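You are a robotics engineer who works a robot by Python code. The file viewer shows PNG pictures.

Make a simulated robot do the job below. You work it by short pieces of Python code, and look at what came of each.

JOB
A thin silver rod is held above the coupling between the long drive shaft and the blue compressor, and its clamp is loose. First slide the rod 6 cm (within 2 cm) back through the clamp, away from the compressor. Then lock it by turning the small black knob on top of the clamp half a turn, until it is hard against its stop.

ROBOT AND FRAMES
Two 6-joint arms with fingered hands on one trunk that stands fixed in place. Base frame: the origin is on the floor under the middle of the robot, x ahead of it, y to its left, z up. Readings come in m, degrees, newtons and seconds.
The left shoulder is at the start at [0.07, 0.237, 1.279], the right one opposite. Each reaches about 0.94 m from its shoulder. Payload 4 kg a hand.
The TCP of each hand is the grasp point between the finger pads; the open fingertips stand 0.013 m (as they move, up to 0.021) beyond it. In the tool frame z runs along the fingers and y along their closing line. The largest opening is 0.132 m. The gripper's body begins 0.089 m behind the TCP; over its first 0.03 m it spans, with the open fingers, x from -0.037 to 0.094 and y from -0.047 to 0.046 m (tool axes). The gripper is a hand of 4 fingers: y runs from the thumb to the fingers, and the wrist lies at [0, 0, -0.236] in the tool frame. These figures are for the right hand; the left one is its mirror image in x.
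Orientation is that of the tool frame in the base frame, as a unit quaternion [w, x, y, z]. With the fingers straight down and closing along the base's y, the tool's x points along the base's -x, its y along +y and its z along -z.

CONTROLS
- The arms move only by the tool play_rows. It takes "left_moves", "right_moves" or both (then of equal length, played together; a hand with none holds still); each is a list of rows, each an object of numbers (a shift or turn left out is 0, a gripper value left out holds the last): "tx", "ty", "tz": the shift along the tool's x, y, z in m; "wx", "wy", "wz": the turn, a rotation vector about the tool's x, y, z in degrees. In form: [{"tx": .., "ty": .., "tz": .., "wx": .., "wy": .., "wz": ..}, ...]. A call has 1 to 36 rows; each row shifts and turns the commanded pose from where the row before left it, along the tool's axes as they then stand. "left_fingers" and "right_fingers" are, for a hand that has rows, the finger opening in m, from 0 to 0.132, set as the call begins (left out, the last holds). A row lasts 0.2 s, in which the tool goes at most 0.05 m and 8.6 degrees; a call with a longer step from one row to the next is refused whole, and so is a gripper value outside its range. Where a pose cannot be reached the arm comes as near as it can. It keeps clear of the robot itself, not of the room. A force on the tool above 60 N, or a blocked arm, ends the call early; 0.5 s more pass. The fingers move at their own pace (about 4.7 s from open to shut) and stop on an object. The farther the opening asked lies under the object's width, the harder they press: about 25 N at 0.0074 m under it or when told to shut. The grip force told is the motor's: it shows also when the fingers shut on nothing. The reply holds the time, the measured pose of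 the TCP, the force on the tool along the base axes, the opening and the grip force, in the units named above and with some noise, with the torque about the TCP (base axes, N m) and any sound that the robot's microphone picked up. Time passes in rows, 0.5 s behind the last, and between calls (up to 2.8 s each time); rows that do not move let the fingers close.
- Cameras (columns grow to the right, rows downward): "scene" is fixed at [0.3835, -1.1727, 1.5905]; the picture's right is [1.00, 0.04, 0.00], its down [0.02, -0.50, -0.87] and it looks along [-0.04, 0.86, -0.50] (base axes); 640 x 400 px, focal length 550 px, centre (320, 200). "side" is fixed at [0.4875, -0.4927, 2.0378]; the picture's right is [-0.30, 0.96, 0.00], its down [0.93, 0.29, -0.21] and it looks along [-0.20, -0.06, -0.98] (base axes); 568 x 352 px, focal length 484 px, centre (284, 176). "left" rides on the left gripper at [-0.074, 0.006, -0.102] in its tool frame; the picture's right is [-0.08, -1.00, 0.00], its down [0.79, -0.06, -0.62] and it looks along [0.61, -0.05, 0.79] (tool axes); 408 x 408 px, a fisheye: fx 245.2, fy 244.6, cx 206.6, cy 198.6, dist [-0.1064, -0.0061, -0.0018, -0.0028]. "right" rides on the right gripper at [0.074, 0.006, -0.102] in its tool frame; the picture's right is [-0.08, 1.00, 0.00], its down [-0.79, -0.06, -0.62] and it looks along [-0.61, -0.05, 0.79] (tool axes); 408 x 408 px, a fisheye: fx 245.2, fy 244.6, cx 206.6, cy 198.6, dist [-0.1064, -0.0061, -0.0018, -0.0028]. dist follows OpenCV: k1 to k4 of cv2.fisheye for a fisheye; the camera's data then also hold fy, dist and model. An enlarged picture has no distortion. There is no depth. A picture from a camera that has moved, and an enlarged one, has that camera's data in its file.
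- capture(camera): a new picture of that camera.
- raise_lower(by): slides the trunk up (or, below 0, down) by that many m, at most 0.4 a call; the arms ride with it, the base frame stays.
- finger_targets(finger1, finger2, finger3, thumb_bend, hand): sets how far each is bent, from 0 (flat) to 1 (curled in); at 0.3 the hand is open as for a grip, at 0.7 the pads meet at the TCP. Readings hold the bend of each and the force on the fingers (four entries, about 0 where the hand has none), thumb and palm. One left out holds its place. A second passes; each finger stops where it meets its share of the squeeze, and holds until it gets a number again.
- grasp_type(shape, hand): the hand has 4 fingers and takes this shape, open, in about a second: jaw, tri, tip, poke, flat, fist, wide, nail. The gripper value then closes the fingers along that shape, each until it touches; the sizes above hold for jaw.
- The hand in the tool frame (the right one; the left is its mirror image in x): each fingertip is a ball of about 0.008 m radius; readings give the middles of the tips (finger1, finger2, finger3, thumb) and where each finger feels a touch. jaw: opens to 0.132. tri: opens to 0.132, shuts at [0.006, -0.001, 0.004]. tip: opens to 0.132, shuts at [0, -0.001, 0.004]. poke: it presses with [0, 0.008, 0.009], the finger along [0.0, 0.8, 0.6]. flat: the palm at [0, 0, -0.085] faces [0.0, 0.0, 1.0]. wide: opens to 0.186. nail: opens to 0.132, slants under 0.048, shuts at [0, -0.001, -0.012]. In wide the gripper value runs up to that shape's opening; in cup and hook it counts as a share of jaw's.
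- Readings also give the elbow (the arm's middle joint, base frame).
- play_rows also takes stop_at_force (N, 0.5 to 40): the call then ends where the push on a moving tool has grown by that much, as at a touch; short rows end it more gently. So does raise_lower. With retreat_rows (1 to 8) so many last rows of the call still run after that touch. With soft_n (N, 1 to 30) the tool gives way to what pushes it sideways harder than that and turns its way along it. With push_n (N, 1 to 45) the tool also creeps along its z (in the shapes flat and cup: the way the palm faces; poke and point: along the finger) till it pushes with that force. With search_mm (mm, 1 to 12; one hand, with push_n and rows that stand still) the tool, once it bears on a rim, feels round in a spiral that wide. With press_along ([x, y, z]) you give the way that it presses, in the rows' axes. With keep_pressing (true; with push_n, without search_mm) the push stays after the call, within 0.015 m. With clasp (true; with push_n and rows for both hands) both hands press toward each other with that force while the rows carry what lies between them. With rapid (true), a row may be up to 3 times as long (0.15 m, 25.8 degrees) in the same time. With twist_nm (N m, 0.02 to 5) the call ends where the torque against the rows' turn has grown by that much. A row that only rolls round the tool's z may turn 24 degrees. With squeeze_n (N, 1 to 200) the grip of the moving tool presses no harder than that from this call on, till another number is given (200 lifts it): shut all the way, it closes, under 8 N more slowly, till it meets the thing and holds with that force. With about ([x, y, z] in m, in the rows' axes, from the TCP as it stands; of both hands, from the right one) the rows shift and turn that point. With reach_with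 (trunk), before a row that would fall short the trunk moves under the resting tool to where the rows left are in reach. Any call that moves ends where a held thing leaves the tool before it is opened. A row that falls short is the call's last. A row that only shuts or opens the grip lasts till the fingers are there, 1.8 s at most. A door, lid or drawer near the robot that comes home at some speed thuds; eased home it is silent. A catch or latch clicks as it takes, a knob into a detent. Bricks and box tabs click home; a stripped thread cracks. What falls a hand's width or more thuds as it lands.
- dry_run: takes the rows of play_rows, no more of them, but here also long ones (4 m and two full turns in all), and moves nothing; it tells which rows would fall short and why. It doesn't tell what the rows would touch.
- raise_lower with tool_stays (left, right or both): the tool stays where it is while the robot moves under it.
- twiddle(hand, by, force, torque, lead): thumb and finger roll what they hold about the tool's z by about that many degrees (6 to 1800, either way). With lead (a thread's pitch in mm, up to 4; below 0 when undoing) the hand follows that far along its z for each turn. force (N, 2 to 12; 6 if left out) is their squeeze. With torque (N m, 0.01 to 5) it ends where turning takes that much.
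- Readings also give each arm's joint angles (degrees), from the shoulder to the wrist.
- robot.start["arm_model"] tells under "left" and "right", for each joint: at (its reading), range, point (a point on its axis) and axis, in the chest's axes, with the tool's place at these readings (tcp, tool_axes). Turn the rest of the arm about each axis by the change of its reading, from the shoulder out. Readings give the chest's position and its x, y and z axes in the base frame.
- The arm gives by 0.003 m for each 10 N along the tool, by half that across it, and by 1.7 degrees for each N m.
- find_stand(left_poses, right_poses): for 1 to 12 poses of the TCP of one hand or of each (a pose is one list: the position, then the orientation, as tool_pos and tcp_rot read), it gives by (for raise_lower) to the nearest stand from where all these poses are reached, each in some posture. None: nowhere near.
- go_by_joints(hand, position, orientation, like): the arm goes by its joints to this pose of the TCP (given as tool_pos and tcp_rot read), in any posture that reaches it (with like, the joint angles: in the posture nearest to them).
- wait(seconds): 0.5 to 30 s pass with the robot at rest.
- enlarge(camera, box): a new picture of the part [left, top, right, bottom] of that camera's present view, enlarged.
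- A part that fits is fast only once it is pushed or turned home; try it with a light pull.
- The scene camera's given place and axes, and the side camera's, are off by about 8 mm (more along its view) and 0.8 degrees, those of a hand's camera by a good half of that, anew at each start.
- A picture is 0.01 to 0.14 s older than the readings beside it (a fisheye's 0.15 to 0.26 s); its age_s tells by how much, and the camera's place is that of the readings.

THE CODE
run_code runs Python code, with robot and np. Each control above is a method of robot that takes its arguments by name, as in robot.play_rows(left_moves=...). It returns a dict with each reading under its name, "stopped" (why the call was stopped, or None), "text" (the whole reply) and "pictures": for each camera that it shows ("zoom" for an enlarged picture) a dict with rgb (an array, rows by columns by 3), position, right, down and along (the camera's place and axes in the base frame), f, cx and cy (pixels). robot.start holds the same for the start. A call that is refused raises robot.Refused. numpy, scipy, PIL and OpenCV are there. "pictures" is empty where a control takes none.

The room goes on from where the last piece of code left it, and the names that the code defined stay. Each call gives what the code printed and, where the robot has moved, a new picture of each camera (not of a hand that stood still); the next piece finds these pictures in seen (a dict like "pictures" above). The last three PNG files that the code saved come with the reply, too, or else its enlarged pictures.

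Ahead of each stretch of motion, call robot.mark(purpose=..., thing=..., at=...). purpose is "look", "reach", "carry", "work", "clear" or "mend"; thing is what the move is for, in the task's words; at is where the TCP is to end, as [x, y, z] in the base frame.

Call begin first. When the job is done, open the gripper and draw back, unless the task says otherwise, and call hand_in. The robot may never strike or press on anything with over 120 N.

Request:
begin()

```text
The code runs in /workdir/runs/start0.
t: 0.0
left_tool_pos: [0.0952, 0.3065, 0.3878]
left_tcp_rot: [0.008, 0.715, 0.696, 0.062]
left_wrist_force: [-1.1, -0.3, 0.0]
left_ft_torque: [0.01, 0.01, 0.04]
left_opening: 0.1317
left_gripper_force: 0.1
left_shape: jaw
left_bend: [0.3, 0.3, 0.3, 0.3]
left_finger forces: [0.1, 0.0, 0.0, 0.1, 0.1, 0.0]
left_fingertips: [[-0.0233, 0.0741, 0.0047], [0.0006, 0.0743, 0.0051], [0.0229, 0.074, 0.0045], [-0.0001, -0.0751, 0.0039]]
left_joint angles: [-25.0, 5.0, 0.0, 51.5, 0.3, -20.8, 0.5]
left_elbow: [-0.0538, 0.2693, 0.9402]
right_tool_pos: [0.2212, -0.3411, 1.3485]
right_tcp_rot: [0.0, 0.0, 1.0, 0.0]
right_wrist_force: [0.0, 0.2, 0.3]
right_ft_torque: [-0.01, 0.03, 0.01]
right_opening: 0.1319
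right_gripper_force: 0.0
right_shape: jaw
right_bend: [0.3, 0.3, 0.3, 0.3]
right_finger forces: [0.1, 0.1, 0.0, 0.0, 0.0, 0.0]
right_fingertips: [[0.0226, 0.0738, 0.005], [0.0006, 0.0737, 0.0053], [-0.0228, 0.0739, 0.005], [0.0004, -0.0757, 0.004]]
right_joint angles: [41.5, 140.9, 0.0, 129.2, -28.5, 98.4, 113.7]
right_elbow: [-0.0925, -0.4623, 1.5061]
trunk travel left (down, up): [-0.761, 0.179]
chest position: [0.0001, -0.0009, 1.2798]
chest axes: [[1.0, 0.0002, -0.0001], [-0.0002, 1.0, 0.0], [0.0001, 0.0, 1.0]]
at 0 s; pictures: scene, right, left, side
```

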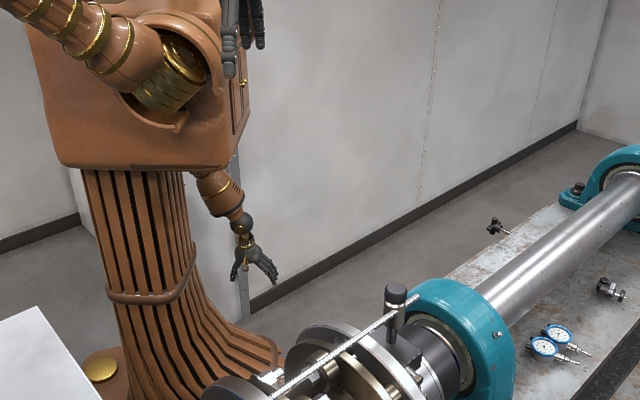

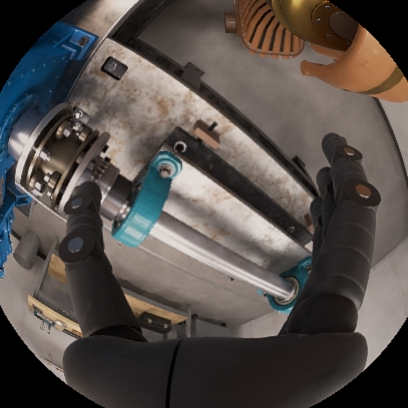

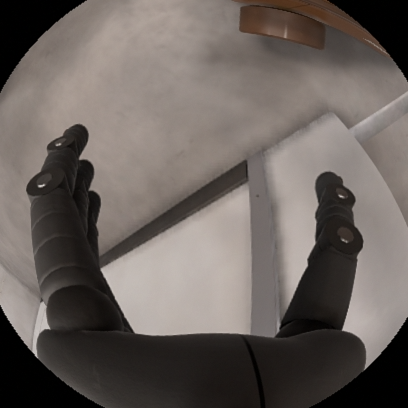

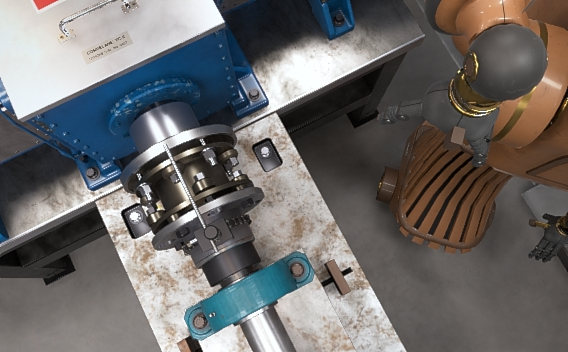

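```python
from PIL import Image
import json
def save(p,name): Image.fromarray(p['rgb']).save(name)
def meta(p): return {k:v for k,v in p.items() if k!='rgb'}
z1=robot.enlarge(camera='scene',box=[260,265,440,400])['pictures']['zoom']; save(z1,'z1.png')
z2=robot.enlarge(camera='side',box=[130,130,270,270])['pictures']['zoom']; save(z2,'z2.png')
z3=robot.enlarge(camera='right',box=[20,90,160,230])['pictures']['zoom']; save(z3,'z3.png')
for z in (z1,z2,z3): print(z['rgb'].shape, meta(z))
print(robot.start['arm_model'])
print(robot.start.keys())
for k,p in robot.start['pictures'].items(): print(k,meta(p))
```

```text
(400, 640, 3) {'position': array([ 0.3835, -1.1727,  1.5905]), 'right': array([0.9991, 0.0421, 0.    ]), 'down': array([ 0.0211, -0.5008, -0.8653]), 'along': array([-0.0364,  0.8645, -0.5013]), 'f': 1628.1, 'cx': 231.1, 'cy': -192.6, 'age_s': 0.056}
(352, 568, 3) {'position': array([ 0.4875, -0.4927,  2.0378]), 'right': array([-0.2962,  0.9551,  0.    ]), 'down': array([ 0.933 ,  0.2894, -0.2141]), 'along': array([-0.2045, -0.0634, -0.9768]), 'f': 1215.8, 'cx': 495.2, 'cy': 115.7, 'age_s': 0.054}
(408, 408, 3) {'position': array([ 0.1463, -0.3372,  1.4512]), 'right': array([7.560e-02, 9.971e-01, 5.000e-04]), 'down': array([ 0.7852, -0.06  ,  0.6163]), 'along': array([ 0.6146, -0.0463, -0.7875]), 'f': 357.3, 'cx': 477.3, 'cy': 310.0, 'age_s': 0.238}
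{'left': {'at': [-25.01, 5.04, 0.0, 51.54, 0.31, -20.82, 0.5], 'range': [[-66.0, 170.0], [-23.0, 147.0], [0.0, 0.0], [2.0, 144.0], [-164.0, 164.0], [-115.0, 115.0], [-172.0, 172.0]], 'point': [[0.0698, 0.1638, 0.0002], [0.0698, 0.2368, 0.0002], [0.0246, 0.2462, -0.0968], [-0.0527, 0.2682, -0.3365], [-0.0317, 0.2764, -0.448], [0.0723, 0.289, -0.6553], [0.0778, 0.2931, -0.7099]], 'axis': [[0.0, -1.0, 0.0], [0.9063, 0.0, -0.4227], [0.0, 0.0, 0.0], [-0.0371, -0.9961, -0.0796], [-0.4478, -0.0546, 0.8925], [-0.0323, -0.9965, -0.0772], [-0.1009, -0.0736, 0.9922]], 'slides': [False, False, False, False, False, False, False], 'tcp': [0.0961, 0.3064, -0.8898], 'tool_axes': [[0.0236, 0.9968, 0.0763], [0.9946, -0.0311, 0.0988], [0.1009, 0.0736, -0.9922]]}, 'right': {'at': [41.51, 140.92, 0.0, 129.17, -28.5, 98.43, 113.73], 'range': [[-66.0, 170.0], [-23.0, 147.0], [0.0, 0.0], [2.0, 144.0], [-164.0, 164.0], [-115.0, 115.0], [-172.0, 172.0]], 'point': [[0.0698, -0.1637, 0.0002], [0.0698, -0.2367, 0.0002], [0.0145, -0.3045, 0.0627], [-0.0911, -0.4626, 0.2293], [0.0102, -0.4344, 0.2725], [0.2205, -0.3419, 0.3066], [0.2205, -0.3419, 0.2516]], 'axis': [[0.0, -1.0, 0.0], [-0.7488, 0.0, -0.6628], [0.0, 0.0, 0.0], [-0.4179, 0.7762, 0.4721], [0.9055, 0.3982, 0.1468], [-0.4026, 0.9154, 0.0001], [0.0001, 0.0001, -1.0]], 'slides': [False, False, False, False, False, False, False], 'tcp': [0.2205, -0.3419, 0.0703], 'tool_axes': [[-1.0, -0.0002, -0.0001], [-0.0002, 1.0, 0.0001], [0.0001, 0.0001, -1.0]]}}
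dict_keys(['stopped', 'text', 't', 'left_tool_pos', 'left_tcp_rot', 'left_wrist_force', 'left_ft_torque', 'left_opening', 'left_gripper_force', 'left_shape', 'left_bend', 'left_finger forces', 'left_fingertips', 'left_joint angles', 'left_elbow', 'right_tool_pos', 'right_tcp_rot', 'right_wrist_force', 'right_ft_torque', 'right_opening', 'right_gripper_force', 'right_shape', 'right_bend', 'right_finger forces', 'right_fingertips', 'right_joint angles', 'right_elbow', 'trunk travel left (down, up)', 'chest position', 'chest axes', 'pictures', 'arm_model'])
scene {'position': array([ 0.3835, -1.1727,  1.5905]), 'right': array([0.9991, 0.0421, 0.    ]), 'down': array([ 0.0211, -0.5008, -0.8653]), 'along': array([-0.0364,  0.8645, -0.5013]), 'f': 549.5, 'cx': 320.0, 'cy': 200.0, 'age_s': 0.056}
right {'position': array([ 0.1463, -0.3372,  1.4512]), 'right': array([7.560e-02, 9.971e-01, 5.000e-04]), 'down': array([ 0.7852, -0.06  ,  0.6163]), 'along': array([ 0.6146, -0.0463, -0.7875]), 'f': 245.2, 'cx': 206.6, 'cy': 198.6, 'fy': 244.6, 'dist': array([-0.1064, -0.0061, -0.0018, -0.0028]), 'model': 'fisheye', 'age_s': 0.238}
left {'position': array([0.0907, 0.2247, 0.4845]), 'right': array([-0.9935, -0.0471, -0.1037]), 'down': array([-0.1046,  0.7384,  0.6662]), 'along': array([ 0.0451,  0.6726, -0.7386]), 'f': 245.2, 'cx': 206.6, 'cy': 198.6, 'fy': 244.6, 'dist': array([-0.1064, -0.0061, -0.0018, -0.0028]), 'model': 'fisheye', 'age_s': 0.189}
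side {'position': array([ 0.4875, -0.4927,  2.0378]), 'right': array([-0.2962,  0.9551,  0.    ]), 'down': array([ 0.933 ,  0.2894, -0.2141]), 'along': array([-0.2045, -0.0634, -0.9768]), 'f': 483.6, 'cx': 284.0, 'cy': 176.0, 'age_s': 0.054}
at 0 s; pictures: z1.png, z2.png, z3.png
```

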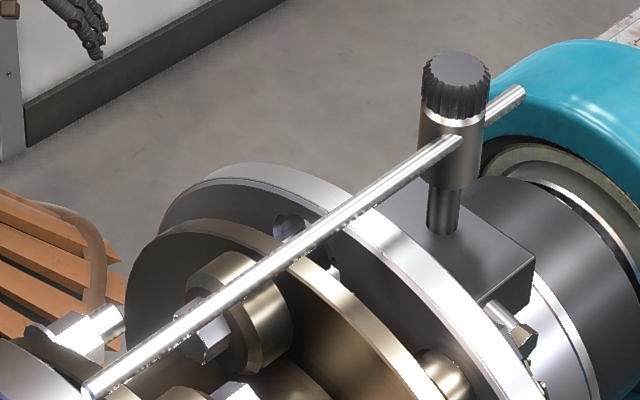

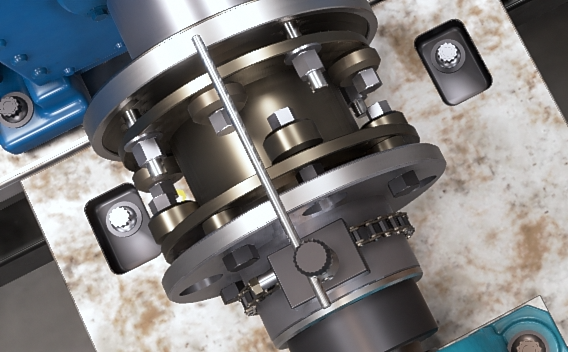

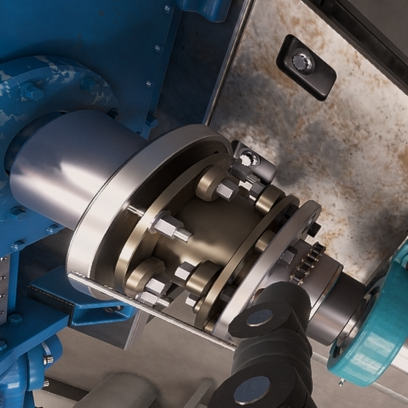

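```python
def zoom(cam,box,name=None):
    z=robot.enlarge(camera=cam,box=box)['pictures']['zoom']
    if name: save(z,name)
    return z
def ray(p,u,v):
    if p.get('model')=='fisheye':
        import cv2
        K=np.array([[p['f'],0,p['cx']],[0,p['fy'],p['cy']],[0,0,1]])
        x,y=cv2.fisheye.undistortPoints(np.array([[[u,v]]],float),K,np.array(p['dist']))[0,0]
    else:
        x,y=(u-p['cx'])/p['f'],(v-p['cy'])/p['f']
    d=x*np.array(p['right'])+y*np.array(p['down'])+np.array(p['along'])
    return np.array(p['position']),d/np.linalg.norm(d)
def tri(rays):
    A=np.zeros((3,3));b=np.zeros(3)
    for o,d in rays:
        M=np.eye(3)-np.outer(d,d);A+=M;b+=M@o
    x=np.linalg.solve(A,b)
    return x,[float(np.linalg.norm(np.cross(x-o,d))) for o,d in rays]
def proj(p,X):
    d=np.array(X)-p['position'];x,y,z=d@p['right'],d@p['down'],d@p['along']
    if p.get('model')=='fisheye':
        r=np.hypot(x,y);th=np.arctan2(r,z);k=p['dist']
        td=th*(1+k[0]*th**2+k[1]*th**4+k[2]*th**6+k[3]*th**8)
        return np.array([p['cx']+p['f']*td*x/r,p['cy']+p['fy']*td*y/r])
    return np.array([p['cx']+p['f']*x/z,p['cy']+p['f']*y/z])
np.set_printoptions(precision=4,suppress=True)
for n,a,b in [('far end',(88,391),(196,37)),('back end',(521,93),(326,306)),('knob top',(456,69),(311,257))]:
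    X,e=tri([ray(z1,*a),ray(z2,*b)]);print(n,X,e,proj(z3,X))
za=zoom('scene',[350,275,457,342],'z1.png')
zb=zoom('side',[165,200,260,259],'z2.png')
zc=zoom('right',[35,150,115,230],'z3.png')
```

```text
far end [ 0.3129 -0.7898  1.1356] [0.0051776781408971176, 0.005177678140897105] [ 55.6229 274.9137]
back end [ 0.4781 -0.6283  1.1379] [0.006080039946812461, 0.006080039946812537] [273.0589 375.3807]
knob top [ 0.4482 -0.6457  1.164 ] [0.00536431877680788, 0.005364318776807992] [238.3125 375.8805]
at 0 s; pictures: z1.png, z2.png, z3.png
```

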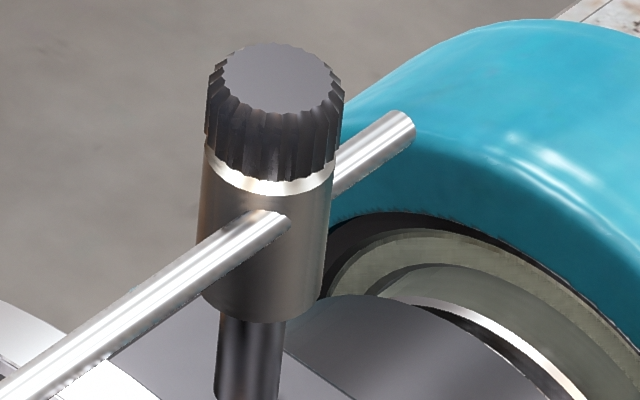

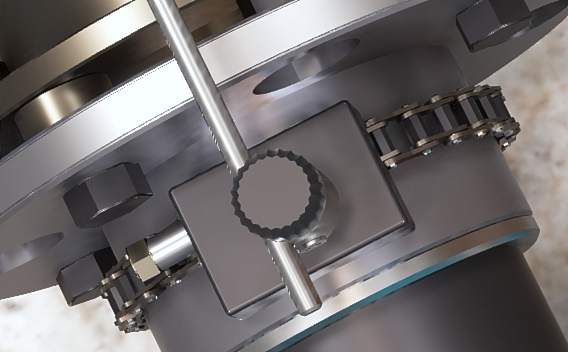

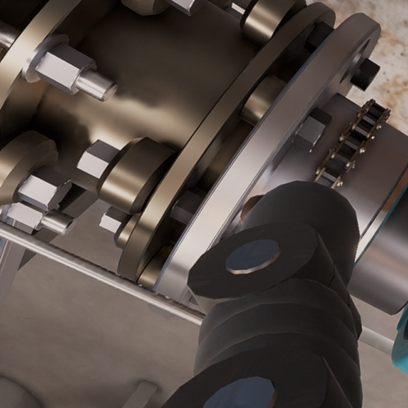

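```python
zf1=zoom('scene',[170,0,310,88],'z1.png')
zf2=zoom('side',[370,70,530,170],'z2.png')
zf3=zoom('right',[0,0,200,200],'z3.png')
from scipy.spatial.transform import Rotation as Rot
def R_of(q): return Rot.from_quat([q[1],q[2],q[3],q[0]]).as_matrix()
def q_of(R):
    q=Rot.from_matrix(R).as_quat();return [q[3],q[0],q[1],q[2]]
s=robot.start
R=R_of(s['right_tcp_rot']);P=np.array(s['right_tool_pos'])
for t in s['right_fingertips']:
    X=P+R@np.array(t);print(X,proj(zf1,X),proj(zf2,X),proj(s['pictures']['right'],X))
```

```text
[ 0.1986 -0.2673  1.3435] [282.6195 242.888 ] [407.9884 242.0531] [339.5728 145.4246]
[ 0.2206 -0.2674  1.3432] [342.4463 244.4682] [396.4695 289.9773] [332.8082 177.8157]
[ 0.244  -0.2672  1.3435] [406.2079 244.2308] [385.3653 341.4373] [325.5189 208.0413]
[ 0.2208 -0.4168  1.3445] [266.432  369.4153] [ 54.4027 189.46  ] [ 86.2153 194.5545]
at 0 s; pictures: z1.png, z2.png, z3.png
```

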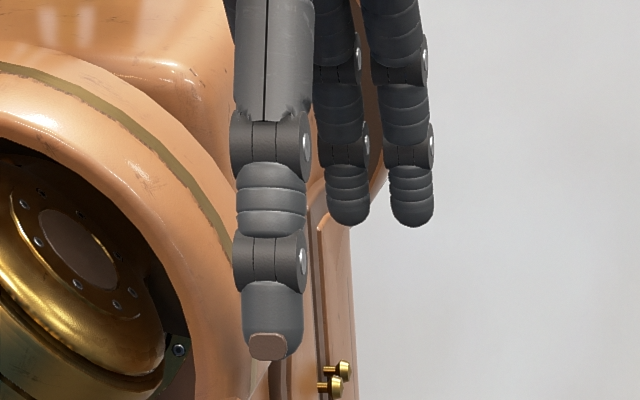

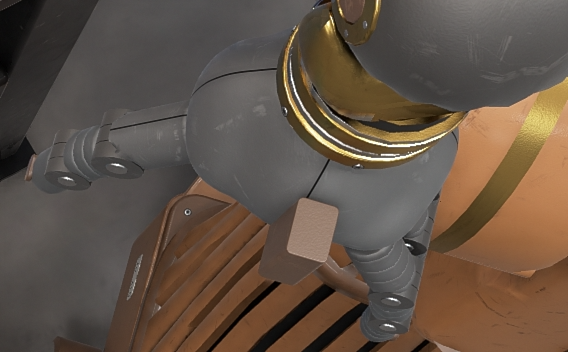

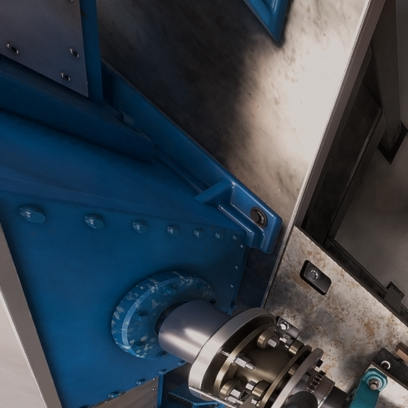

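```python
from scipy.optimize import least_squares
S=s['pictures']
def adj(p,c):
    # c: 3 shift (camera axes), 3 rot (camera axes)
    A=np.stack([p['right'],p['down'],p['along']],1)
    q=dict(p);q['position']=np.array(p['position'])+A@c[:3]
    B=A@Rot.from_rotvec(c[3:]).as_matrix()
    q['right'],q['down'],q['along']=B[:,0],B[:,1],B[:,2]
    return q
tips0=[P+R@np.array(t) for t in s['right_fingertips']]
known=[('scene',zf1,tips0[3],(272,333)),('scene',zf1,tips0[1],(348,205)),('scene',zf1,tips0[2],(413,206)),
       ('side',zf2,tips0[3],(50,175)),('side',zf2,tips0[2],(380,325))]
obs=[('far','scene',z1,(88,391)),('far','side',z2,(196,37)),('far','right',z3,(68,275)),
     ('back','scene',za,(402,124)),('back','side',zb,(310,309)),
     ('knob','scene',za,(277,78)),('knob','side',zb,(275,193)),
     ('lid','scene',S['scene'],(36,306)),('lid','side',S['side'],(226,25)),
     ('bolt','side',z2,(449,51)),('bolt','right',z3,(302,63)),
     ('nip','scene',S['scene'],(497,334)),('nip','side',S['side'],(212,314)),('nip','right',z3,(341,383))]
def bundle():
    names=sorted(set(o[0] for o in obs));cams=['scene','side','right']
    X0=[tri([ray(o[2],*o[3]) for o in obs if o[0]==n])[0] for n in names]
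    sig={'scene':[.005,.005,.009,.009,.009,.009],'side':[.005,.005,.009,.009,.009,.009],'right':[.003,.003,.004,.005,.005,.005]}
    def f(x):
        C={c:x[6*i:6*i+6] for i,c in enumerate(cams)};X={n:x[18+3*i:21+3*i] for i,n in enumerate(names)}
        r=[C[c]/sig[c] for c in cams]
        for c,p,Xk,uv in known:
            sg=max(1,p['f']*0.0012/np.linalg.norm(Xk-p['position']));r.append((proj(adj(p,C[c]),Xk)-uv)/sg)
        for n,c,p,uv in obs:
            sg=max(1,p['f']*0.0008/np.linalg.norm(X[n]-p['position']));r.append((proj(adj(p,C[c]),X[n])-uv)/sg)
        return np.concatenate(r)
    o=least_squares(f,np.concatenate([np.zeros(18)]+X0),x_scale=0.01)
    x=o.x;cov=np.linalg.inv(o.jac.T@o.jac);sd=np.sqrt(np.diag(cov))
    C={c:x[6*i:6*i+6] for i,c in enumerate(cams)};X={n:x[18+3*i:21+3*i] for i,n in enumerate(names)}
    for i,n in enumerate(names):print(n,X[n],sd[18+3*i:21+3*i])
    print(C);print(np.round(o.fun,1))
    return C,X
C,X=bundle()
d=X['back']-X['far'];print(np.linalg.norm(d),np.degrees(np.arctan2(d[1],d[0])))
```

```text
back [ 0.4808 -0.6252  1.1279] [0.0023 0.0024 0.0027]
bolt [ 0.1632 -0.6469  0.7006] [0.0033 0.0044 0.0116]
far [ 0.3157 -0.7895  1.1289] [0.0022 0.0031 0.0027]
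knob [ 0.4511 -0.6431  1.1541] [0.0021 0.0024 0.0026]
lid [ 0.0661 -0.7394  1.1942] [0.0027 0.0031 0.0028]
nip [ 0.5977 -0.6059  1.0488] [0.0031 0.0029 0.0035]
{'scene': array([-0.0035,  0.0018,  0.0108, -0.0088,  0.0009, -0.004 ]), 'side': array([-0.0002,  0.0013, -0.0052, -0.0079,  0.0011, -0.0015]), 'right': array([-0.0008, -0.0007, -0.0013,  0.0033, -0.0024, -0.002 ])}
[-0.7  0.4  1.2 -1.   0.1 -0.4 -0.   0.3 -0.6 -0.9  0.1 -0.2 -0.3 -0.2
 -0.3  0.7 -0.5 -0.4 -0.2 -0.5 -0.1  0.4 -0.2  0.1  0.4 -0.1 -0.4  0.4
 -0.7 -0.3 -0.5  0.6  0.2 -0.1  0.3  0.   0.2 -0.3  0.1  0.   0.  -0.1
  0.7  0.3  0.1 -1.5  0.2  0.5 -0.6 -0.3  0.1  0.2  0.3 -0.3  0.   0.3]
0.23298533756582718 44.8483989790029
at 0 s; pictures: none, as the robot has not moved
```

```python
import cv2
d=X['back']-X['far'];d[2]=0;d/=np.linalg.norm(d);n=np.array([-d[1],d[0],0]);ez=np.array([0,0,1.])
K=X['knob'].copy()
print('rod offset',(X['far']-K)@n,'far s',(X['far']-K)@d,'back s',(X['back']-K)@d)
A1=adj(z1,C['scene']);A2=adj(z2,C['side']);A3=adj(z3,C['right'])
def circ(s_,zc_,r_,off=0,N=720):
    a=np.linspace(0,2*np.pi,N)
    c=K+d*s_+n*off;c[2]=zc_
    return c+r_*(np.outer(np.cos(a),n)+np.outer(np.sin(a),ez))
def pj(p,Xs):
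    D=Xs-p['position'];z=D@p['along']
    return np.stack([p['cx']+p['f']*(D@p['right'])/z,p['cy']+p['f']*(D@p['down'])/z],1)
# flange near the clamp, edge on clamp side
pts=[(A1,(250,163)),(A1,(300,174)),(A1,(400,231)),(A1,(480,308)),(A1,(535,390)),(A2,(163,285)),(A2,(445,163)),(A2,(185,302)),(A2,(425,193)),(A3,(319,206))]
def f(x): return [np.min(np.linalg.norm(pj(p,circ(*x,N=5000))-uv,axis=1)) for p,uv in pts]
o=least_squares(f,[-0.04,0.99,0.125,0],x_scale=0.01,diff_step=None);print(o.x,o.fun)
zc0=o.x[1];off=o.x[3]
for p,nm in((A1,'z1.png'),(A2,'z2.png'),(A3,'z3.png')):
    im=p['rgb'].copy()
    for (s_,r_,col) in [(o.x[0],o.x[2],(255,0,0)),(-0.08,o.x[2]-0.01,(0,255,0)),(-0.18,o.x[2],(255,255,0))]:
        cv2.polylines(im,[np.round(pj(p,circ(s_,zc0,r_,off))).astype(np.int32)],False,col,1)
    Image.fromarray(im).save(nm)
```

```text
rod offset -0.008253821512181297 far s -0.19925483455542656 back s 0.03372848241997755
[-0.0503  0.9723  0.1376 -0.0083] [0.4094 0.7839 1.0619 1.8756 3.3375 2.8016 1.7886 0.0425 4.8902 2.2557]
at 0 s; pictures: z1.png, z2.png, z3.png
```

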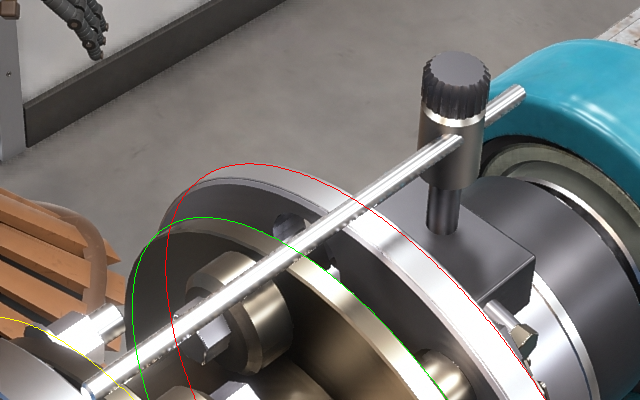

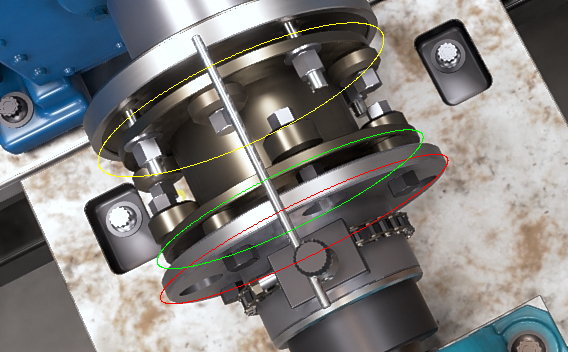

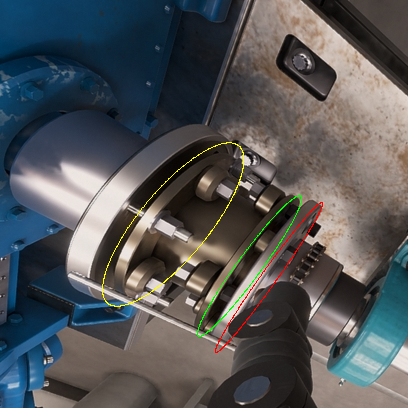

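```python
R0=np.diag([-1.,1,-1])
def Ryaw(a): return Rot.from_euler('z',a,degrees=True).as_matrix()@R0
def rows_from(P0,Ra,poses):
    rows=[]
    for P1,Rb in poses:
        t=Ra.T@(P1-P0);w=np.degrees(Rot.from_matrix(Ra.T@Rb).as_rotvec())
        rows.append(dict(tx=float(t[0]),ty=float(t[1]),tz=float(t[2]),wx=float(w[0]),wy=float(w[1]),wz=float(w[2])))
        P0,Ra=P1,Rb
    return rows
def ease(N,ramp=3):
    v=np.array([min(1,(i+1)/(ramp+1),(N-i)/(ramp+1)) for i in range(N)]);return np.cumsum(v)/v.sum()
def bez(ctrl,u):
    c=[np.array(x,float) for x in ctrl]
    while len(c)>1:c=[a*(1-u)+b*u for a,b in zip(c,c[1:])]
    return c[0]
def path(ctrl,Ra,Rb,N,ramp=3):
    w=Rot.from_matrix(Ra.T@Rb).as_rotvec()
    return [(bez(ctrl,u),Ra@Rot.from_rotvec(w*u).as_matrix()) for u in ease(N,ramp)]
def show(r):
    for k in ['stopped','t','right_tool_pos','right_tcp_rot','right_wrist_force','right_ft_torque','right_opening','right_gripper_force','right_bend','right_finger forces','right_fingertips','right_joint angles','right_elbow','chest position']: print(k,r.get(k))
yaw=np.degrees(np.arctan2(d[1],d[0]))
G=K+d*(-0.145)+n*(-0.0083);G[2]=1.1285
Pre=G+[0,0,0.055]
Pc=np.array(s['right_tool_pos']);Rc=R0.copy()
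poses=path([Pc,Pre+[-0.01,0.03,0.12],Pre],Rc,Ryaw(yaw),20,3)
rows=rows_from(Pc,Rc,poses)
print(G,max(np.linalg.norm([r['tx'],r['ty'],r['tz']]) for r in rows))
print(robot.dry_run(right_moves=rows)['text'])
```

```text
[ 0.3542 -0.7512  1.1285] 0.04238713898384169
right hand would fall short: row 4, 5, 6, 7, 8, 9, 10, 11, 12, 13, 14, 15, 16, 17, 18, 19 (row 4: joint 5 at its end (1 is at the shoulder); short by 0.033 m and 2.0 degrees; the last pose is in reach with the trunk moved by -0.05 m; with reach_with the robot looks for a place from which the rows are in reach)
right fingertips at the last pose, as now bent (base frame): [[0.285, -0.716, 1.179], [0.302, -0.7, 1.179], [0.318, -0.683, 1.179], [0.407, -0.805, 1.18]]
at 0 s; pictures: scene, side
```

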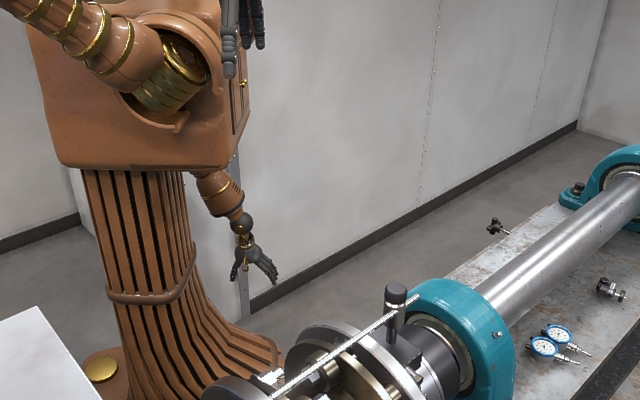

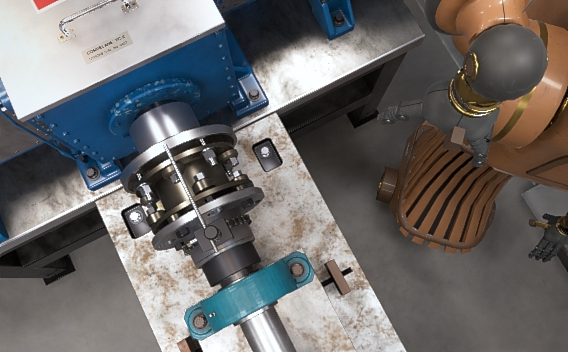

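```python
M=s['arm_model']['right']
at=np.array(M['at']);rng=np.array(M['range']);pts_=np.array(M['point']);ax=np.array(M['axis'])
def fk(q,ch=1.2798):
    Rr=np.eye(3);t=np.zeros(3);el=None
    for i in range(7):
        if i==3: el=Rr@pts_[3]+t
        if i==2: continue
        Ri=Rot.from_rotvec(ax[i]/np.linalg.norm(ax[i])*np.radians(q[i]-at[i])).as_matrix()
        ti=pts_[i]-Ri@pts_[i]
        t=Rr@ti+t;Rr=Rr@Ri
    c=np.array([0,0,ch])
    return Rr@np.array(M['tcp'])+t+c,Rr@np.array(M['tool_axes']).T,el+c
def ik(Pt,Rt,q0,ch=1.2798):
    idx=[0,1,3,4,5,6]
    def f(x):
        q=np.zeros(7);q[idx]=x;p,Rr,_=fk(q,ch)
        return np.concatenate([(p-Pt)*3,Rot.from_matrix(Rt.T@Rr).as_rotvec(),1e-6*(x-np.array(q0)[idx])])
    o=least_squares(f,np.array(q0,float)[idx],method='lm');q=np.zeros(7);q[idx]=o.x
    return q,np.linalg.norm(o.fun[:6])
q=at.copy()
for p_,R_ in poses:
    q,e=ik(p_,R_,q);print(p_,np.round(q),round(e,4),fk(q)[2])
for ch in (1.28,1.35,1.40,1.45):
    print('chest',ch)
    for nm,p_,y_ in (('G',G,yaw),('G2',G+0.06*d,yaw),('K',K,yaw)):
        sols=[]
        for t in range(25):
            q0=np.random.uniform(rng[:,0],rng[:,1]);q,e=ik(p_,Ryaw(y_),q0,ch);q=(q+180)%360-180
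            if e<1e-3 and not any(np.abs(q-x).max()<2 for x in sols): sols.append(q)
        for q in sols:
            if np.all(q>=rng[:,0]-15) and np.all(q<=rng[:,1]+15): print(' ',nm,np.round(q),fk(q,ch)[2],np.all(q>=rng[:,0]) and np.all(q<=rng[:,1]))
```

```text
[ 0.2248 -0.3522  1.3472] [ 42. 137.   0. 129. -31. 100. 115.] 0.0 [-0.0809 -0.4812  1.4966]
[ 0.2318 -0.374   1.3444] [ 43. 129.   0. 127. -36. 105. 117.] 0.0 [-0.0603 -0.5142  1.4684]
[ 0.242  -0.4055  1.34  ] [ 45. 118.   0. 124. -43. 113. 119.] 0.0 [-0.0261 -0.5532  1.4216]
[ 0.2549 -0.4453  1.3336] [ 51. 101.   0. 120. -51. 127. 122.] 0.0 [ 0.0377 -0.5887  1.3466]
[ 0.267  -0.4828  1.3268] [ 55.  90.   0. 115. -59. 138. 120.] 0.0269 [ 0.0878 -0.5951  1.3057]
[ 0.2784 -0.5178  1.3194] [ 52.  90.   0. 109. -67. 140. 108.] 0.0528 [ 0.089  -0.5951  1.3048]
[ 0.2889 -0.5504  1.3115] [ 50.  90.   0. 103. -74. 140.  96.] 0.0687 [ 0.09   -0.5951  1.304 ]
[ 0.2987 -0.5806  1.3031] [ 48.  90.   0.  98. -81. 139.  85.] 0.0762 [ 0.0909 -0.5951  1.3032]
[ 0.3077 -0.6084  1.2942] [ 46.  90.   0.  93. -87. 137.  74.] 0.0772 [ 0.0917 -0.5951  1.3024]
[ 0.3159 -0.6337  1.2848] [ 44.  90.   0.  88. -91. 135.  65.] 0.0735 [ 0.0925 -0.5951  1.3016]
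[ 0.3233 -0.6566  1.2748] [ 42.  90.   0.  84. -95. 133.  57.] 0.067 [ 0.0932 -0.5951  1.3008]
[ 0.33   -0.6771  1.2643] [ 40.  90.   0.  80. -98. 131.  50.] 0.0593 [ 0.0939 -0.5951  1.3   ]
[ 0.3359 -0.6952  1.2533] [  38.   90.    0.   77. -100.  128.   44.] 0.0515 [ 0.0946 -0.5951  1.2992]
[ 0.3409 -0.7108  1.2418] [  36.   90.    0.   74. -101.  125.   38.] 0.0447 [ 0.0953 -0.5951  1.2983]
[ 0.3452 -0.724   1.2297] [  34.   90.    0.   72. -102.  123.   33.] 0.0398 [ 0.0959 -0.5951  1.2974]
[ 0.3488 -0.7348  1.2172] [  31.   90.    0.   70. -102.  121.   29.] 0.0372 [ 0.0965 -0.5951  1.2964]
[ 0.3515 -0.7432  1.2041] [  29.   90.    0.   68. -102.  118.   25.] 0.0376 [ 0.0971 -0.5951  1.2954]
[ 0.3531 -0.7479  1.1939] [  28.   90.    0.   67. -101.  116.   22.] 0.0399 [ 0.0976 -0.5951  1.2946]
[ 0.3538 -0.7503  1.187 ] [  26.   90.    0.   67. -101.  115.   20.] 0.0425 [ 0.0979 -0.5951  1.294 ]
[ 0.3542 -0.7512  1.1835] [  26.   90.    0.   66. -101.  115.   19.] 0.0442 [ 0.098  -0.5951  1.2937]
chest 1.28
  K [  -7.  111.    0.   82.  111.  -86. -142.] [ 0.1158 -0.5718  1.4028] True
  K [  39.   69.    0.   82. -116.  126.   36.] [ 0.1741 -0.5718  1.2012] False
  K [  39.   69.    0.   82.   64. -126. -144.] [ 0.174  -0.5718  1.2012] False
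  K [ -7. 111.   0.  82. -69.  86.  38.] [ 0.1159 -0.5718  1.4028] True
chest 1.35
  K [ -10.  104.    0.   85.  105.  -81. -140.] [ 0.116  -0.5837  1.433 ] True
  K [-10. 104.   0.  85. -75.  81.  40.] [ 0.116  -0.5837  1.433 ] True
  K [  22.   76.    0.   85.   74. -111. -140.] [ 0.1322 -0.5837  1.2789] True
  K [  22.   76.    0.   85. -106.  111.   40.] [ 0.1322 -0.5837  1.2789] True
chest 1.4
  K [-16. 103.   0.  85. -75.  75.  40.] [ 0.1226 -0.5855  1.4706] True
  K [  13.   77.    0.   85.   76. -102. -140.] [ 0.1189 -0.5855  1.3273] True
  K [  13.   77.    0.   85. -104.  102.   40.] [ 0.1189 -0.5855  1.3272] True
  K [ -16.  103.    0.   85.  105.  -75. -140.] [ 0.1226 -0.5855  1.4706] True
chest 1.45
  K [-26. 106.   0.  84. -72.  65.  39.] [ 0.1413 -0.5814  1.5241] True
  K [   8.   74.    0.   84.   73.  -97. -140.] [ 0.1152 -0.5815  1.3581] True
  K [   8.   74.    0.   84. -107.   97.   40.] [ 0.1153 -0.5814  1.358 ] True
  K [ -26.  106.    0.   84.  108.  -65. -141.] [ 0.1413 -0.5814  1.5241] True
at 0 s; pictures: none, as the robot has not moved
```

```python
def Rtilt(tl,y_=None):
    # wrist leans toward +d
    return Rot.from_rotvec(n*np.radians(tl)).as_matrix()@Ryaw(yaw if y_ is None else y_)
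print(Rtilt(20)[:,2],d)
qK=np.array([-7,111,0,82,-69,86,38.])
for sg in (-0.14,-0.125,-0.105):
  for tl in (10,15,20,25):
    g=K+d*sg+n*(-0.0083);g[2]=1.1285;Rt=Rtilt(tl)
    out=[]
    for p_ in (g-Rt[:,2]*0.055,g,g+0.06*d):
        q,e=ik(p_,Rt,qK);out.append((np.round(q[[0,1,3,4,5,6]]).astype(int).tolist(),round(e,3)))
    print(sg,tl,out)
```

```text
[-0.2425 -0.2412 -0.9397] [0.709  0.7052 0.    ]
-0.14 10 [([23, 90, 75, -106, 117, 25], np.float64(0.007)), ([14, 90, 72, -103, 109, 25], np.float64(0.055)), ([3, 98, 81, -91, 100, 35], np.float64(0.0))]
-0.14 15 [([9, 99, 77, -96, 109, 29], np.float64(0.0)), ([13, 90, 76, -107, 111, 27], np.float64(0.039)), ([-6, 105, 81, -86, 96, 37], np.float64(0.0))]
-0.14 20 [([1, 105, 79, -92, 105, 31], np.float64(0.0)), ([11, 90, 79, -110, 112, 28], np.float64(0.02)), ([-12, 110, 82, -85, 93, 38], np.float64(0.0))]
-0.14 25 [([-6, 109, 80, -90, 102, 34], np.float64(0.0)), ([10, 90, 81, -113, 114, 30], np.float64(0.001)), ([-17, 114, 82, -84, 92, 40], np.float64(0.0))]
-0.125 10 [([13, 97, 77, -95, 109, 29], np.float64(0.0)), ([14, 90, 75, -103, 109, 27], np.float64(0.041)), ([-4, 104, 81, -84, 94, 36], np.float64(0.0))]
-0.125 15 [([3, 104, 78, -90, 104, 31], np.float64(0.0)), ([12, 90, 78, -106, 111, 29], np.float64(0.022)), ([-10, 109, 82, -82, 92, 38], np.float64(0.0))]
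-0.125 20 [([-4, 109, 79, -88, 101, 33], np.float64(0.0)), ([11, 90, 81, -109, 112, 31], np.float64(0.002)), ([-15, 113, 82, -80, 90, 39], np.float64(0.0))]
-0.125 25 [([-9, 113, 80, -86, 99, 35], np.float64(0.0)), ([-3, 101, 82, -99, 103, 35], np.float64(0.0)), ([-20, 117, 82, -80, 90, 41], np.float64(0.0))]
-0.105 10 [([4, 104, 77, -86, 102, 31], np.float64(0.0)), ([13, 90, 78, -102, 109, 30], np.float64(0.02)), ([-10, 109, 81, -77, 89, 38], np.float64(0.0))]
-0.105 15 [([-3, 109, 78, -84, 99, 33], np.float64(0.0)), ([9, 93, 81, -101, 107, 33], np.float64(0.0)), ([-15, 114, 82, -76, 88, 39], np.float64(0.0))]
-0.105 20 [([-8, 113, 79, -82, 97, 35], np.float64(0.0)), ([-4, 102, 82, -93, 100, 36], np.float64(0.0)), ([-20, 118, 82, -76, 87, 40], np.float64(0.0))]
-0.105 25 [([-14, 117, 80, -81, 96, 37], np.float64(0.0)), ([-11, 108, 82, -91, 97, 38], np.float64(0.0)), ([-24, 121, 82, -75, 87, 42], np.float64(0.0))]
at 0 s; pictures: none, as the robot has not moved
```

```python
def Rtr(tl,ro):
    # ro: roll about the rod, wrist toward -n
    return Rot.from_rotvec(d*np.radians(ro)).as_matrix()@Rtilt(tl)
print(Rtr(0,10)[:,2],n)
for sg in (-0.125,-0.115):
  for tl in (10,15,20,25):
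   for ro in (5,10,15):
    g=K+d*sg+n*(-0.0083);g[2]=1.1285;Rt=Rtr(tl,ro)
    out=[]
    for p_ in (g-Rt[:,2]*0.055,g,g+0.06*d):
        q,e=ik(p_,Rt,qK);out.append((np.round(q[[0,1,3,4,5,6]]).astype(int).tolist(),float(round(e,3))))
    print(sg,tl,ro,out)
```

```text
[-0.1225  0.1231 -0.9848] [-0.7052  0.709   0.    ]
-0.125 10 5 [([-5, 109, 69, -78, 101, 24], 0.0), ([7, 94, 73, -95, 107, 26], 0.0), ([-14, 111, 75, -72, 91, 31], 0.0)]
-0.125 10 10 [([-17, 115, 61, -66, 99, 18], 0.0), ([-12, 107, 67, -76, 99, 22], 0.0), ([-22, 116, 69, -63, 91, 26], 0.0)]
-0.125 10 15 [([-29, 120, 51, -57, 101, 11], 0.0), ([-23, 113, 60, -65, 98, 16], 0.0), ([-30, 120, 62, -55, 93, 20], 0.0)]
-0.125 15 5 [([-9, 112, 71, -77, 99, 26], 0.0), ([-3, 101, 74, -89, 102, 28], 0.0), ([-18, 115, 76, -72, 90, 32], 0.0)]
-0.125 15 10 [([-20, 117, 63, -68, 99, 19], 0.0), ([-15, 109, 68, -76, 98, 23], 0.0), ([-25, 119, 70, -64, 91, 27], 0.0)]
-0.125 15 15 [([-30, 122, 54, -59, 100, 12], 0.0), ([-25, 114, 62, -67, 97, 17], 0.0), ([-32, 122, 63, -57, 93, 21], 0.0)]
-0.125 20 5 [([-14, 115, 72, -77, 98, 28], 0.0), ([-9, 105, 75, -88, 100, 30], 0.0), ([-22, 118, 76, -72, 90, 34], 0.0)]
-0.125 20 10 [([-23, 120, 64, -69, 98, 21], 0.0), ([-19, 112, 70, -77, 97, 25], 0.0), ([-28, 121, 71, -65, 91, 28], 0.0)]
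-0.125 20 15 [([-32, 123, 56, -61, 100, 14], 0.0), ([-28, 116, 63, -69, 97, 19], 0.0), ([-35, 124, 64, -58, 93, 22], 0.0)]
-0.125 25 5 [([-18, 118, 73, -78, 98, 29], 0.0), ([-14, 109, 76, -87, 98, 31], 0.0), ([-26, 121, 77, -73, 90, 35], 0.0)]
-0.125 25 10 [([-25, 122, 66, -70, 98, 23], 0.0), ([-22, 114, 71, -78, 97, 26], 0.0), ([-31, 124, 71, -66, 91, 29], 0.0)]
-0.125 25 15 [([-33, 125, 58, -63, 99, 16], 0.0), ([-30, 118, 65, -71, 97, 20], 0.0), ([-37, 126, 65, -60, 94, 23], 0.0)]
-0.115 10 5 [([-7, 110, 70, -75, 99, 25], 0.0), ([1, 99, 74, -88, 103, 28], 0.0), ([-16, 113, 75, -70, 90, 32], 0.0)]
-0.115 10 10 [([-18, 116, 61, -65, 98, 18], 0.0), ([-14, 108, 67, -73, 97, 23], 0.0), ([-24, 118, 69, -61, 90, 26], 0.0)]
-0.115 10 15 [([-30, 121, 52, -55, 100, 11], 0.0), ([-24, 114, 60, -63, 97, 17], 0.0), ([-31, 121, 63, -53, 93, 20], 0.0)]
-0.115 15 5 [([-11, 114, 71, -75, 98, 27], 0.0), ([-6, 104, 75, -86, 99, 29], 0.0), ([-20, 116, 76, -70, 89, 33], 0.0)]
-0.115 15 10 [([-21, 119, 63, -66, 98, 20], 0.0), ([-17, 111, 69, -74, 96, 24], 0.0), ([-27, 120, 70, -62, 90, 27], 0.0)]
-0.115 15 15 [([-31, 123, 54, -58, 100, 13], 0.0), ([-27, 116, 62, -65, 97, 18], 0.0), ([-34, 123, 63, -55, 93, 21], 0.0)]
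-0.115 20 5 [([-15, 117, 72, -75, 97, 28], 0.0), ([-12, 108, 76, -85, 98, 31], 0.0), ([-24, 120, 76, -70, 89, 34], 0.0)]
-0.115 20 10 [([-24, 121, 65, -67, 97, 22], 0.0), ([-21, 113, 70, -75, 96, 25], 0.0), ([-30, 123, 71, -63, 90, 28], 0.0)]
-0.115 20 15 [([-33, 124, 56, -60, 99, 15], 0.0), ([-29, 118, 64, -67, 96, 19], 0.0), ([-36, 126, 64, -57, 93, 22], 0.0)]
-0.115 25 5 [([-19, 120, 73, -76, 97, 30], 0.0), ([-16, 111, 77, -84, 96, 32], 0.0), ([-27, 123, 77, -71, 89, 35], 0.0)]
-0.115 25 10 [([-27, 123, 66, -68, 97, 24], 0.0), ([-24, 116, 71, -76, 96, 27], 0.0), ([-32, 125, 71, -64, 91, 30], 0.0)]
-0.115 25 15 [([-34, 126, 58, -62, 99, 17], 0.0), ([-31, 119, 65, -69, 96, 21], 0.0), ([-38, 128, 65, -59, 93, 24], 0.0)]
at 0 s; pictures: none, as the robot has not moved
```

```python
Rg=Rtr(20,10)
G=K+d*(-0.14)+n*(-0.0083);G[2]=1.1285
Pre=G-Rg[:,2]*0.05
for p_ in (Pre,G,G+0.06*d): print(p_,np.round(ik(p_,Rg,qK)[0]))
poses=path([Pc,[0.37,-0.45,1.31],Pre-Rg[:,2]*0.09+[0.02,0.02,0],Pre],Rc,Rg,19,3)
q=at.copy()
for p_,R_ in poses:
    q,e=ik(p_,R_,q);print(p_,np.round(q),round(e,4),fk(q)[2])
rows=rows_from(Pc,Rc,poses)
print(max(np.linalg.norm([r['tx'],r['ty'],r['tz']]) for r in rows))
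more=rows_from(Pre,Rg,path([Pre,G],Rg,Rg,3,0)+path([G,G+0.06*d],Rg,Rg,3,0))
print(robot.dry_run(right_moves=rows+more)['text'])
```

```text
[ 0.3756 -0.7414  1.1748] [-20. 117.   0.  65. -72.  99.  20.]
[ 0.3577 -0.7477  1.1285] [-16. 109.   0.  69. -81.  99.  23.]
[ 0.4002 -0.7054  1.1285] [-26. 119.   0.  71. -68.  92.  27.]
[ 0.2281 -0.3463  1.3467] [ 40. 140.   0. 129. -30.  98. 113.] 0.0 [-0.082  -0.4691  1.5088]
[ 0.2415 -0.3574  1.343 ] [ 38. 137.   0. 127. -33.  99. 113.] 0.0 [-0.0653 -0.4816  1.5062]
[ 0.2606 -0.3754  1.3373] [ 34. 133.   0. 125. -37. 100. 111.] 0.0 [-0.0422 -0.4985  1.4999]
[ 0.2842 -0.4018  1.3294] [ 30. 129.   0. 121. -42. 102. 107.] 0.0 [-0.0152 -0.5166  1.4893]
[ 0.3056 -0.4303  1.3211] [ 26. 125.   0. 116. -46. 104. 102.] 0.0 [ 0.0074 -0.5299  1.4789]
[ 0.3247 -0.4604  1.3124] [ 22. 123.   0. 111. -51. 106.  95.] 0.0 [ 0.0265 -0.5388  1.4705]
[ 0.3416 -0.4916  1.3033] [ 18. 121.   0. 106. -54. 107.  88.] 0.0 [ 0.043  -0.544   1.4651]
[ 0.3562 -0.5232  1.2937] [ 13. 120.   0. 100. -57. 107.  81.] 0.0 [ 0.0583 -0.5465  1.4625]
[ 0.3685 -0.5548  1.2837] [  9. 120.   0.  95. -60. 107.  72.] 0.0 [ 0.0732 -0.5471  1.4618]
[ 0.3784 -0.5857  1.2731] [  4. 120.   0.  89. -62. 106.  64.] 0.0 [ 0.0885 -0.5466  1.4618]
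[ 0.386  -0.6155  1.262 ] [ -1. 120.   0.  83. -63. 105.  56.] 0.0 [ 0.104  -0.5455  1.4614]
[ 0.3912 -0.6435  1.2503] [ -6. 121.   0.  78. -64. 104.  49.] 0.0 [ 0.1194 -0.5443  1.4597]
[ 0.3939 -0.6692  1.238 ] [-10. 121.   0.  73. -65. 103.  41.] 0.0 [ 0.1339 -0.5436  1.4563]
[ 0.3942 -0.692   1.2251] [-14. 121.   0.  69. -66. 102.  35.] 0.0 [ 0.1464 -0.5437  1.4511]
[ 0.3921 -0.7115  1.2116] [-18. 121.   0.  66. -67. 101.  29.] 0.0 [ 0.1556 -0.545   1.4443]
[ 0.3874 -0.7269  1.1974] [-20. 120.   0.  64. -68. 100.  25.] 0.0 [ 0.1602 -0.5479  1.4363]
[ 0.3822 -0.7356  1.1863] [-21. 119.   0.  64. -70.  99.  22.] 0.0 [ 0.1598 -0.5513  1.4295]
[ 0.3779 -0.7398  1.1787] [-21. 118.   0.  64. -71.  99.  21.] 0.0 [ 0.1576 -0.5542  1.4245]
[ 0.3756 -0.7414  1.1748] [-20. 117.   0.  65. -72.  99.  20.] 0.0 [ 0.1558 -0.556   1.4217]
0.03673109072355688
every row is in reach
right fingertips at the last pose, as now bent (base frame): [[0.332, -0.671, 1.145], [0.347, -0.655, 1.137], [0.361, -0.639, 1.129], [0.451, -0.759, 1.112]]
at 0 s; pictures: scene, side
```

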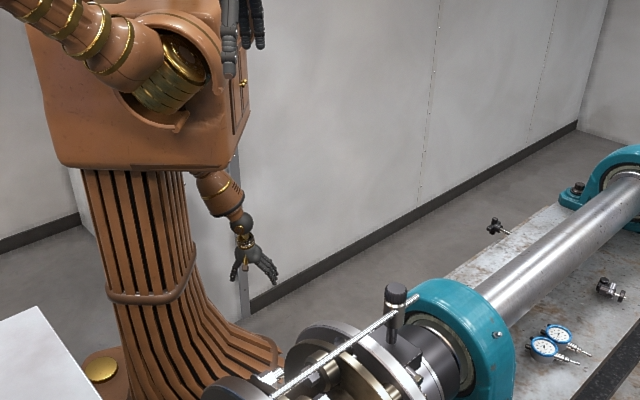

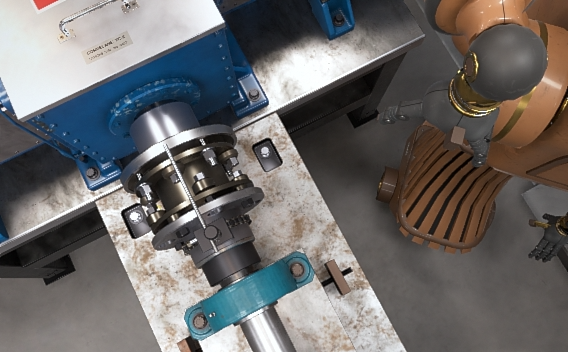

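```python
robot.mark(purpose='reach',thing='thin silver rod',at=G.tolist())
r=robot.grasp_type(shape='tip',hand='right');print(r['right_fingertips'])
r=robot.play_rows(right_moves=rows,right_fingers=0.036);show(r)
Pc,Rc=poses[-1];r_pre=r
print(Pc,np.degrees(Rot.from_matrix(Rc.T@R_of(r['right_tcp_rot'])).as_rotvec()))
h1=robot.capture(camera='right')['pictures']['right']
y1=zoom('scene',[250,260,474,400],'z1.png')
y2=zoom('side',[110,130,290,270],'z2.png')
y3=zoom('right',[110,40,310,280],'z3.png')
```

```text
[[0.023, 0.0988, -0.009], [0.0006, 0.0737, 0.0053], [-0.0226, 0.0996, -0.0089], [0.0001, -0.0756, 0.0035]]
stopped None
t 5.2
right_tool_pos [0.3771, -0.7424, 1.1746]
right_tcp_rot [-0.193, -0.388, 0.901, 0.014]
right_wrist_force [0.3, 0.2, 0.7]
right_ft_torque [0.01, -0.02, 0.0]
right_opening 0.037
right_gripper_force 0.0
right_bend [0.01, 0.59, 0.01, 0.59]
right_finger forces [0.0, 0.1, 0.1, 0.0, 0.1, 0.0]
right_fingertips [[0.0233, 0.1026, -0.0113], [-0.0004, 0.0259, 0.0059], [-0.0223, 0.1029, -0.0114], [-0.0004, -0.0279, 0.0033]]
right_joint angles [-20.6, 117.2, 0.0, 64.4, -72.0, 99.1, 20.4]
right_elbow [0.1565, -0.5563, 1.4216]
chest position [0.0, -0.0011, 1.2798]
[ 0.3756 -0.7414  1.1748] [-0.0876  0.0095  0.005 ]
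at 5 s; pictures: scene, right, side, z1.png, z2.png, z3.png
```

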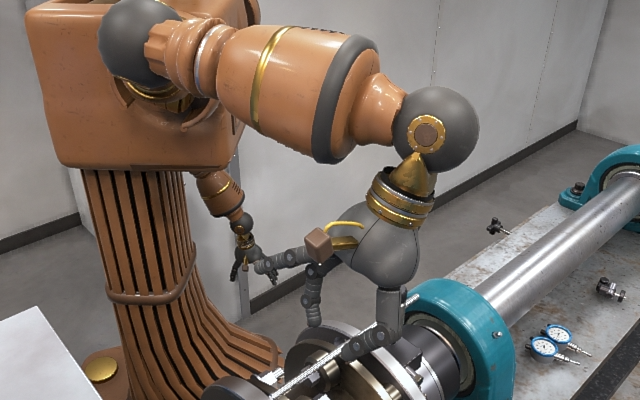

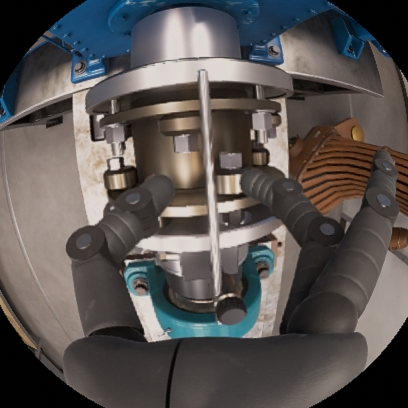

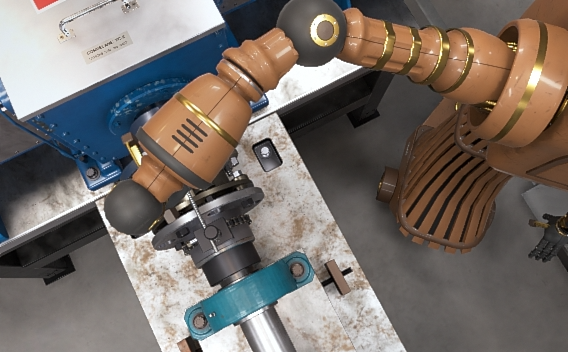

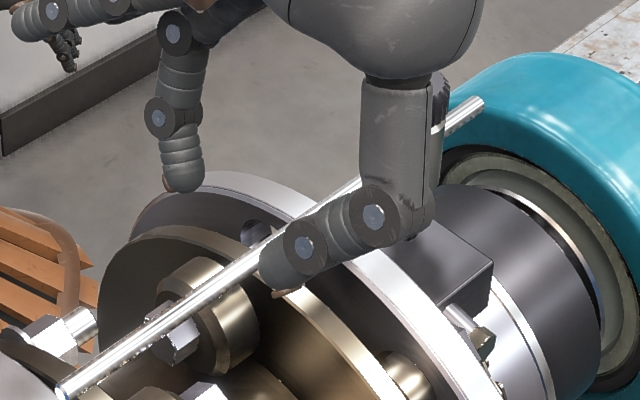

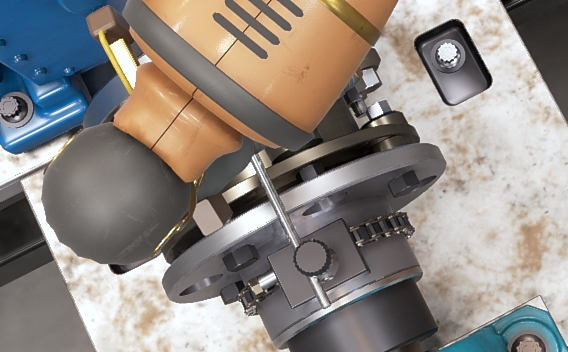

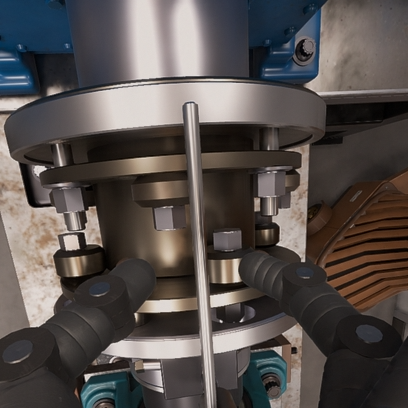

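```python
y4=zoom('right',[190,270,260,340],'z1.png')
y5=zoom('right',[135,120,275,260],'z2.png')
y6=zoom('right',[168,40,238,110],'z3.png')
Pm=np.array(r_pre['right_tool_pos']);Rm=R_of(r_pre['right_tcp_rot'])
tips1=[Pm+Rm@np.array(t) for t in r_pre['right_fingertips']]
for nm in ('knob','back'):print(nm,proj(adj(y4,C['right']),X[nm]))
print('far',proj(adj(y6,C['right']),X['far']))
for i in (1,3):print(i,proj(adj(y5,C['right']),tips1[i]),proj(adj(y1,C['scene']),tips1[i]))
for y in (h1,y3,y4,y5,y6):print(y['position'],y['along'],y['f'],y['cx'],y['cy'])
rr=[robot.capture(camera='right') for i in range(6)]
print([x.get('right_tool_pos') for x in rr],[x.get('t') for x in rr])
```

```text
knob [249.3858 260.3204]
back [184.1555 288.5512]
far [218.5247 197.7833]
1 [347.4602 188.9329] [186.9409 172.965 ]
3 [ 80.1556 212.8316] [289.23   264.3996]
[ 0.3641 -0.7784  1.2949] [ 0.1348  0.3024 -0.9437] 245.2 206.6 198.6
[ 0.3641 -0.7784  1.2949] [ 0.1348  0.3024 -0.9437] 309.0 195.9 288.9
[ 0.3641 -0.7784  1.2949] [ 0.1348  0.3024 -0.9437] 1011.0 110.0 -307.6
[ 0.3641 -0.7784  1.2949] [ 0.1348  0.3024 -0.9437] 654.5 208.8 230.8
[ 0.3641 -0.7784  1.2949] [ 0.1348  0.3024 -0.9437] 919.7 221.4 761.6
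[None, None, None, None, None, None] [None, None, None, None, None, None]
at 5 s; pictures: z1.png, z2.png, z3.png
```

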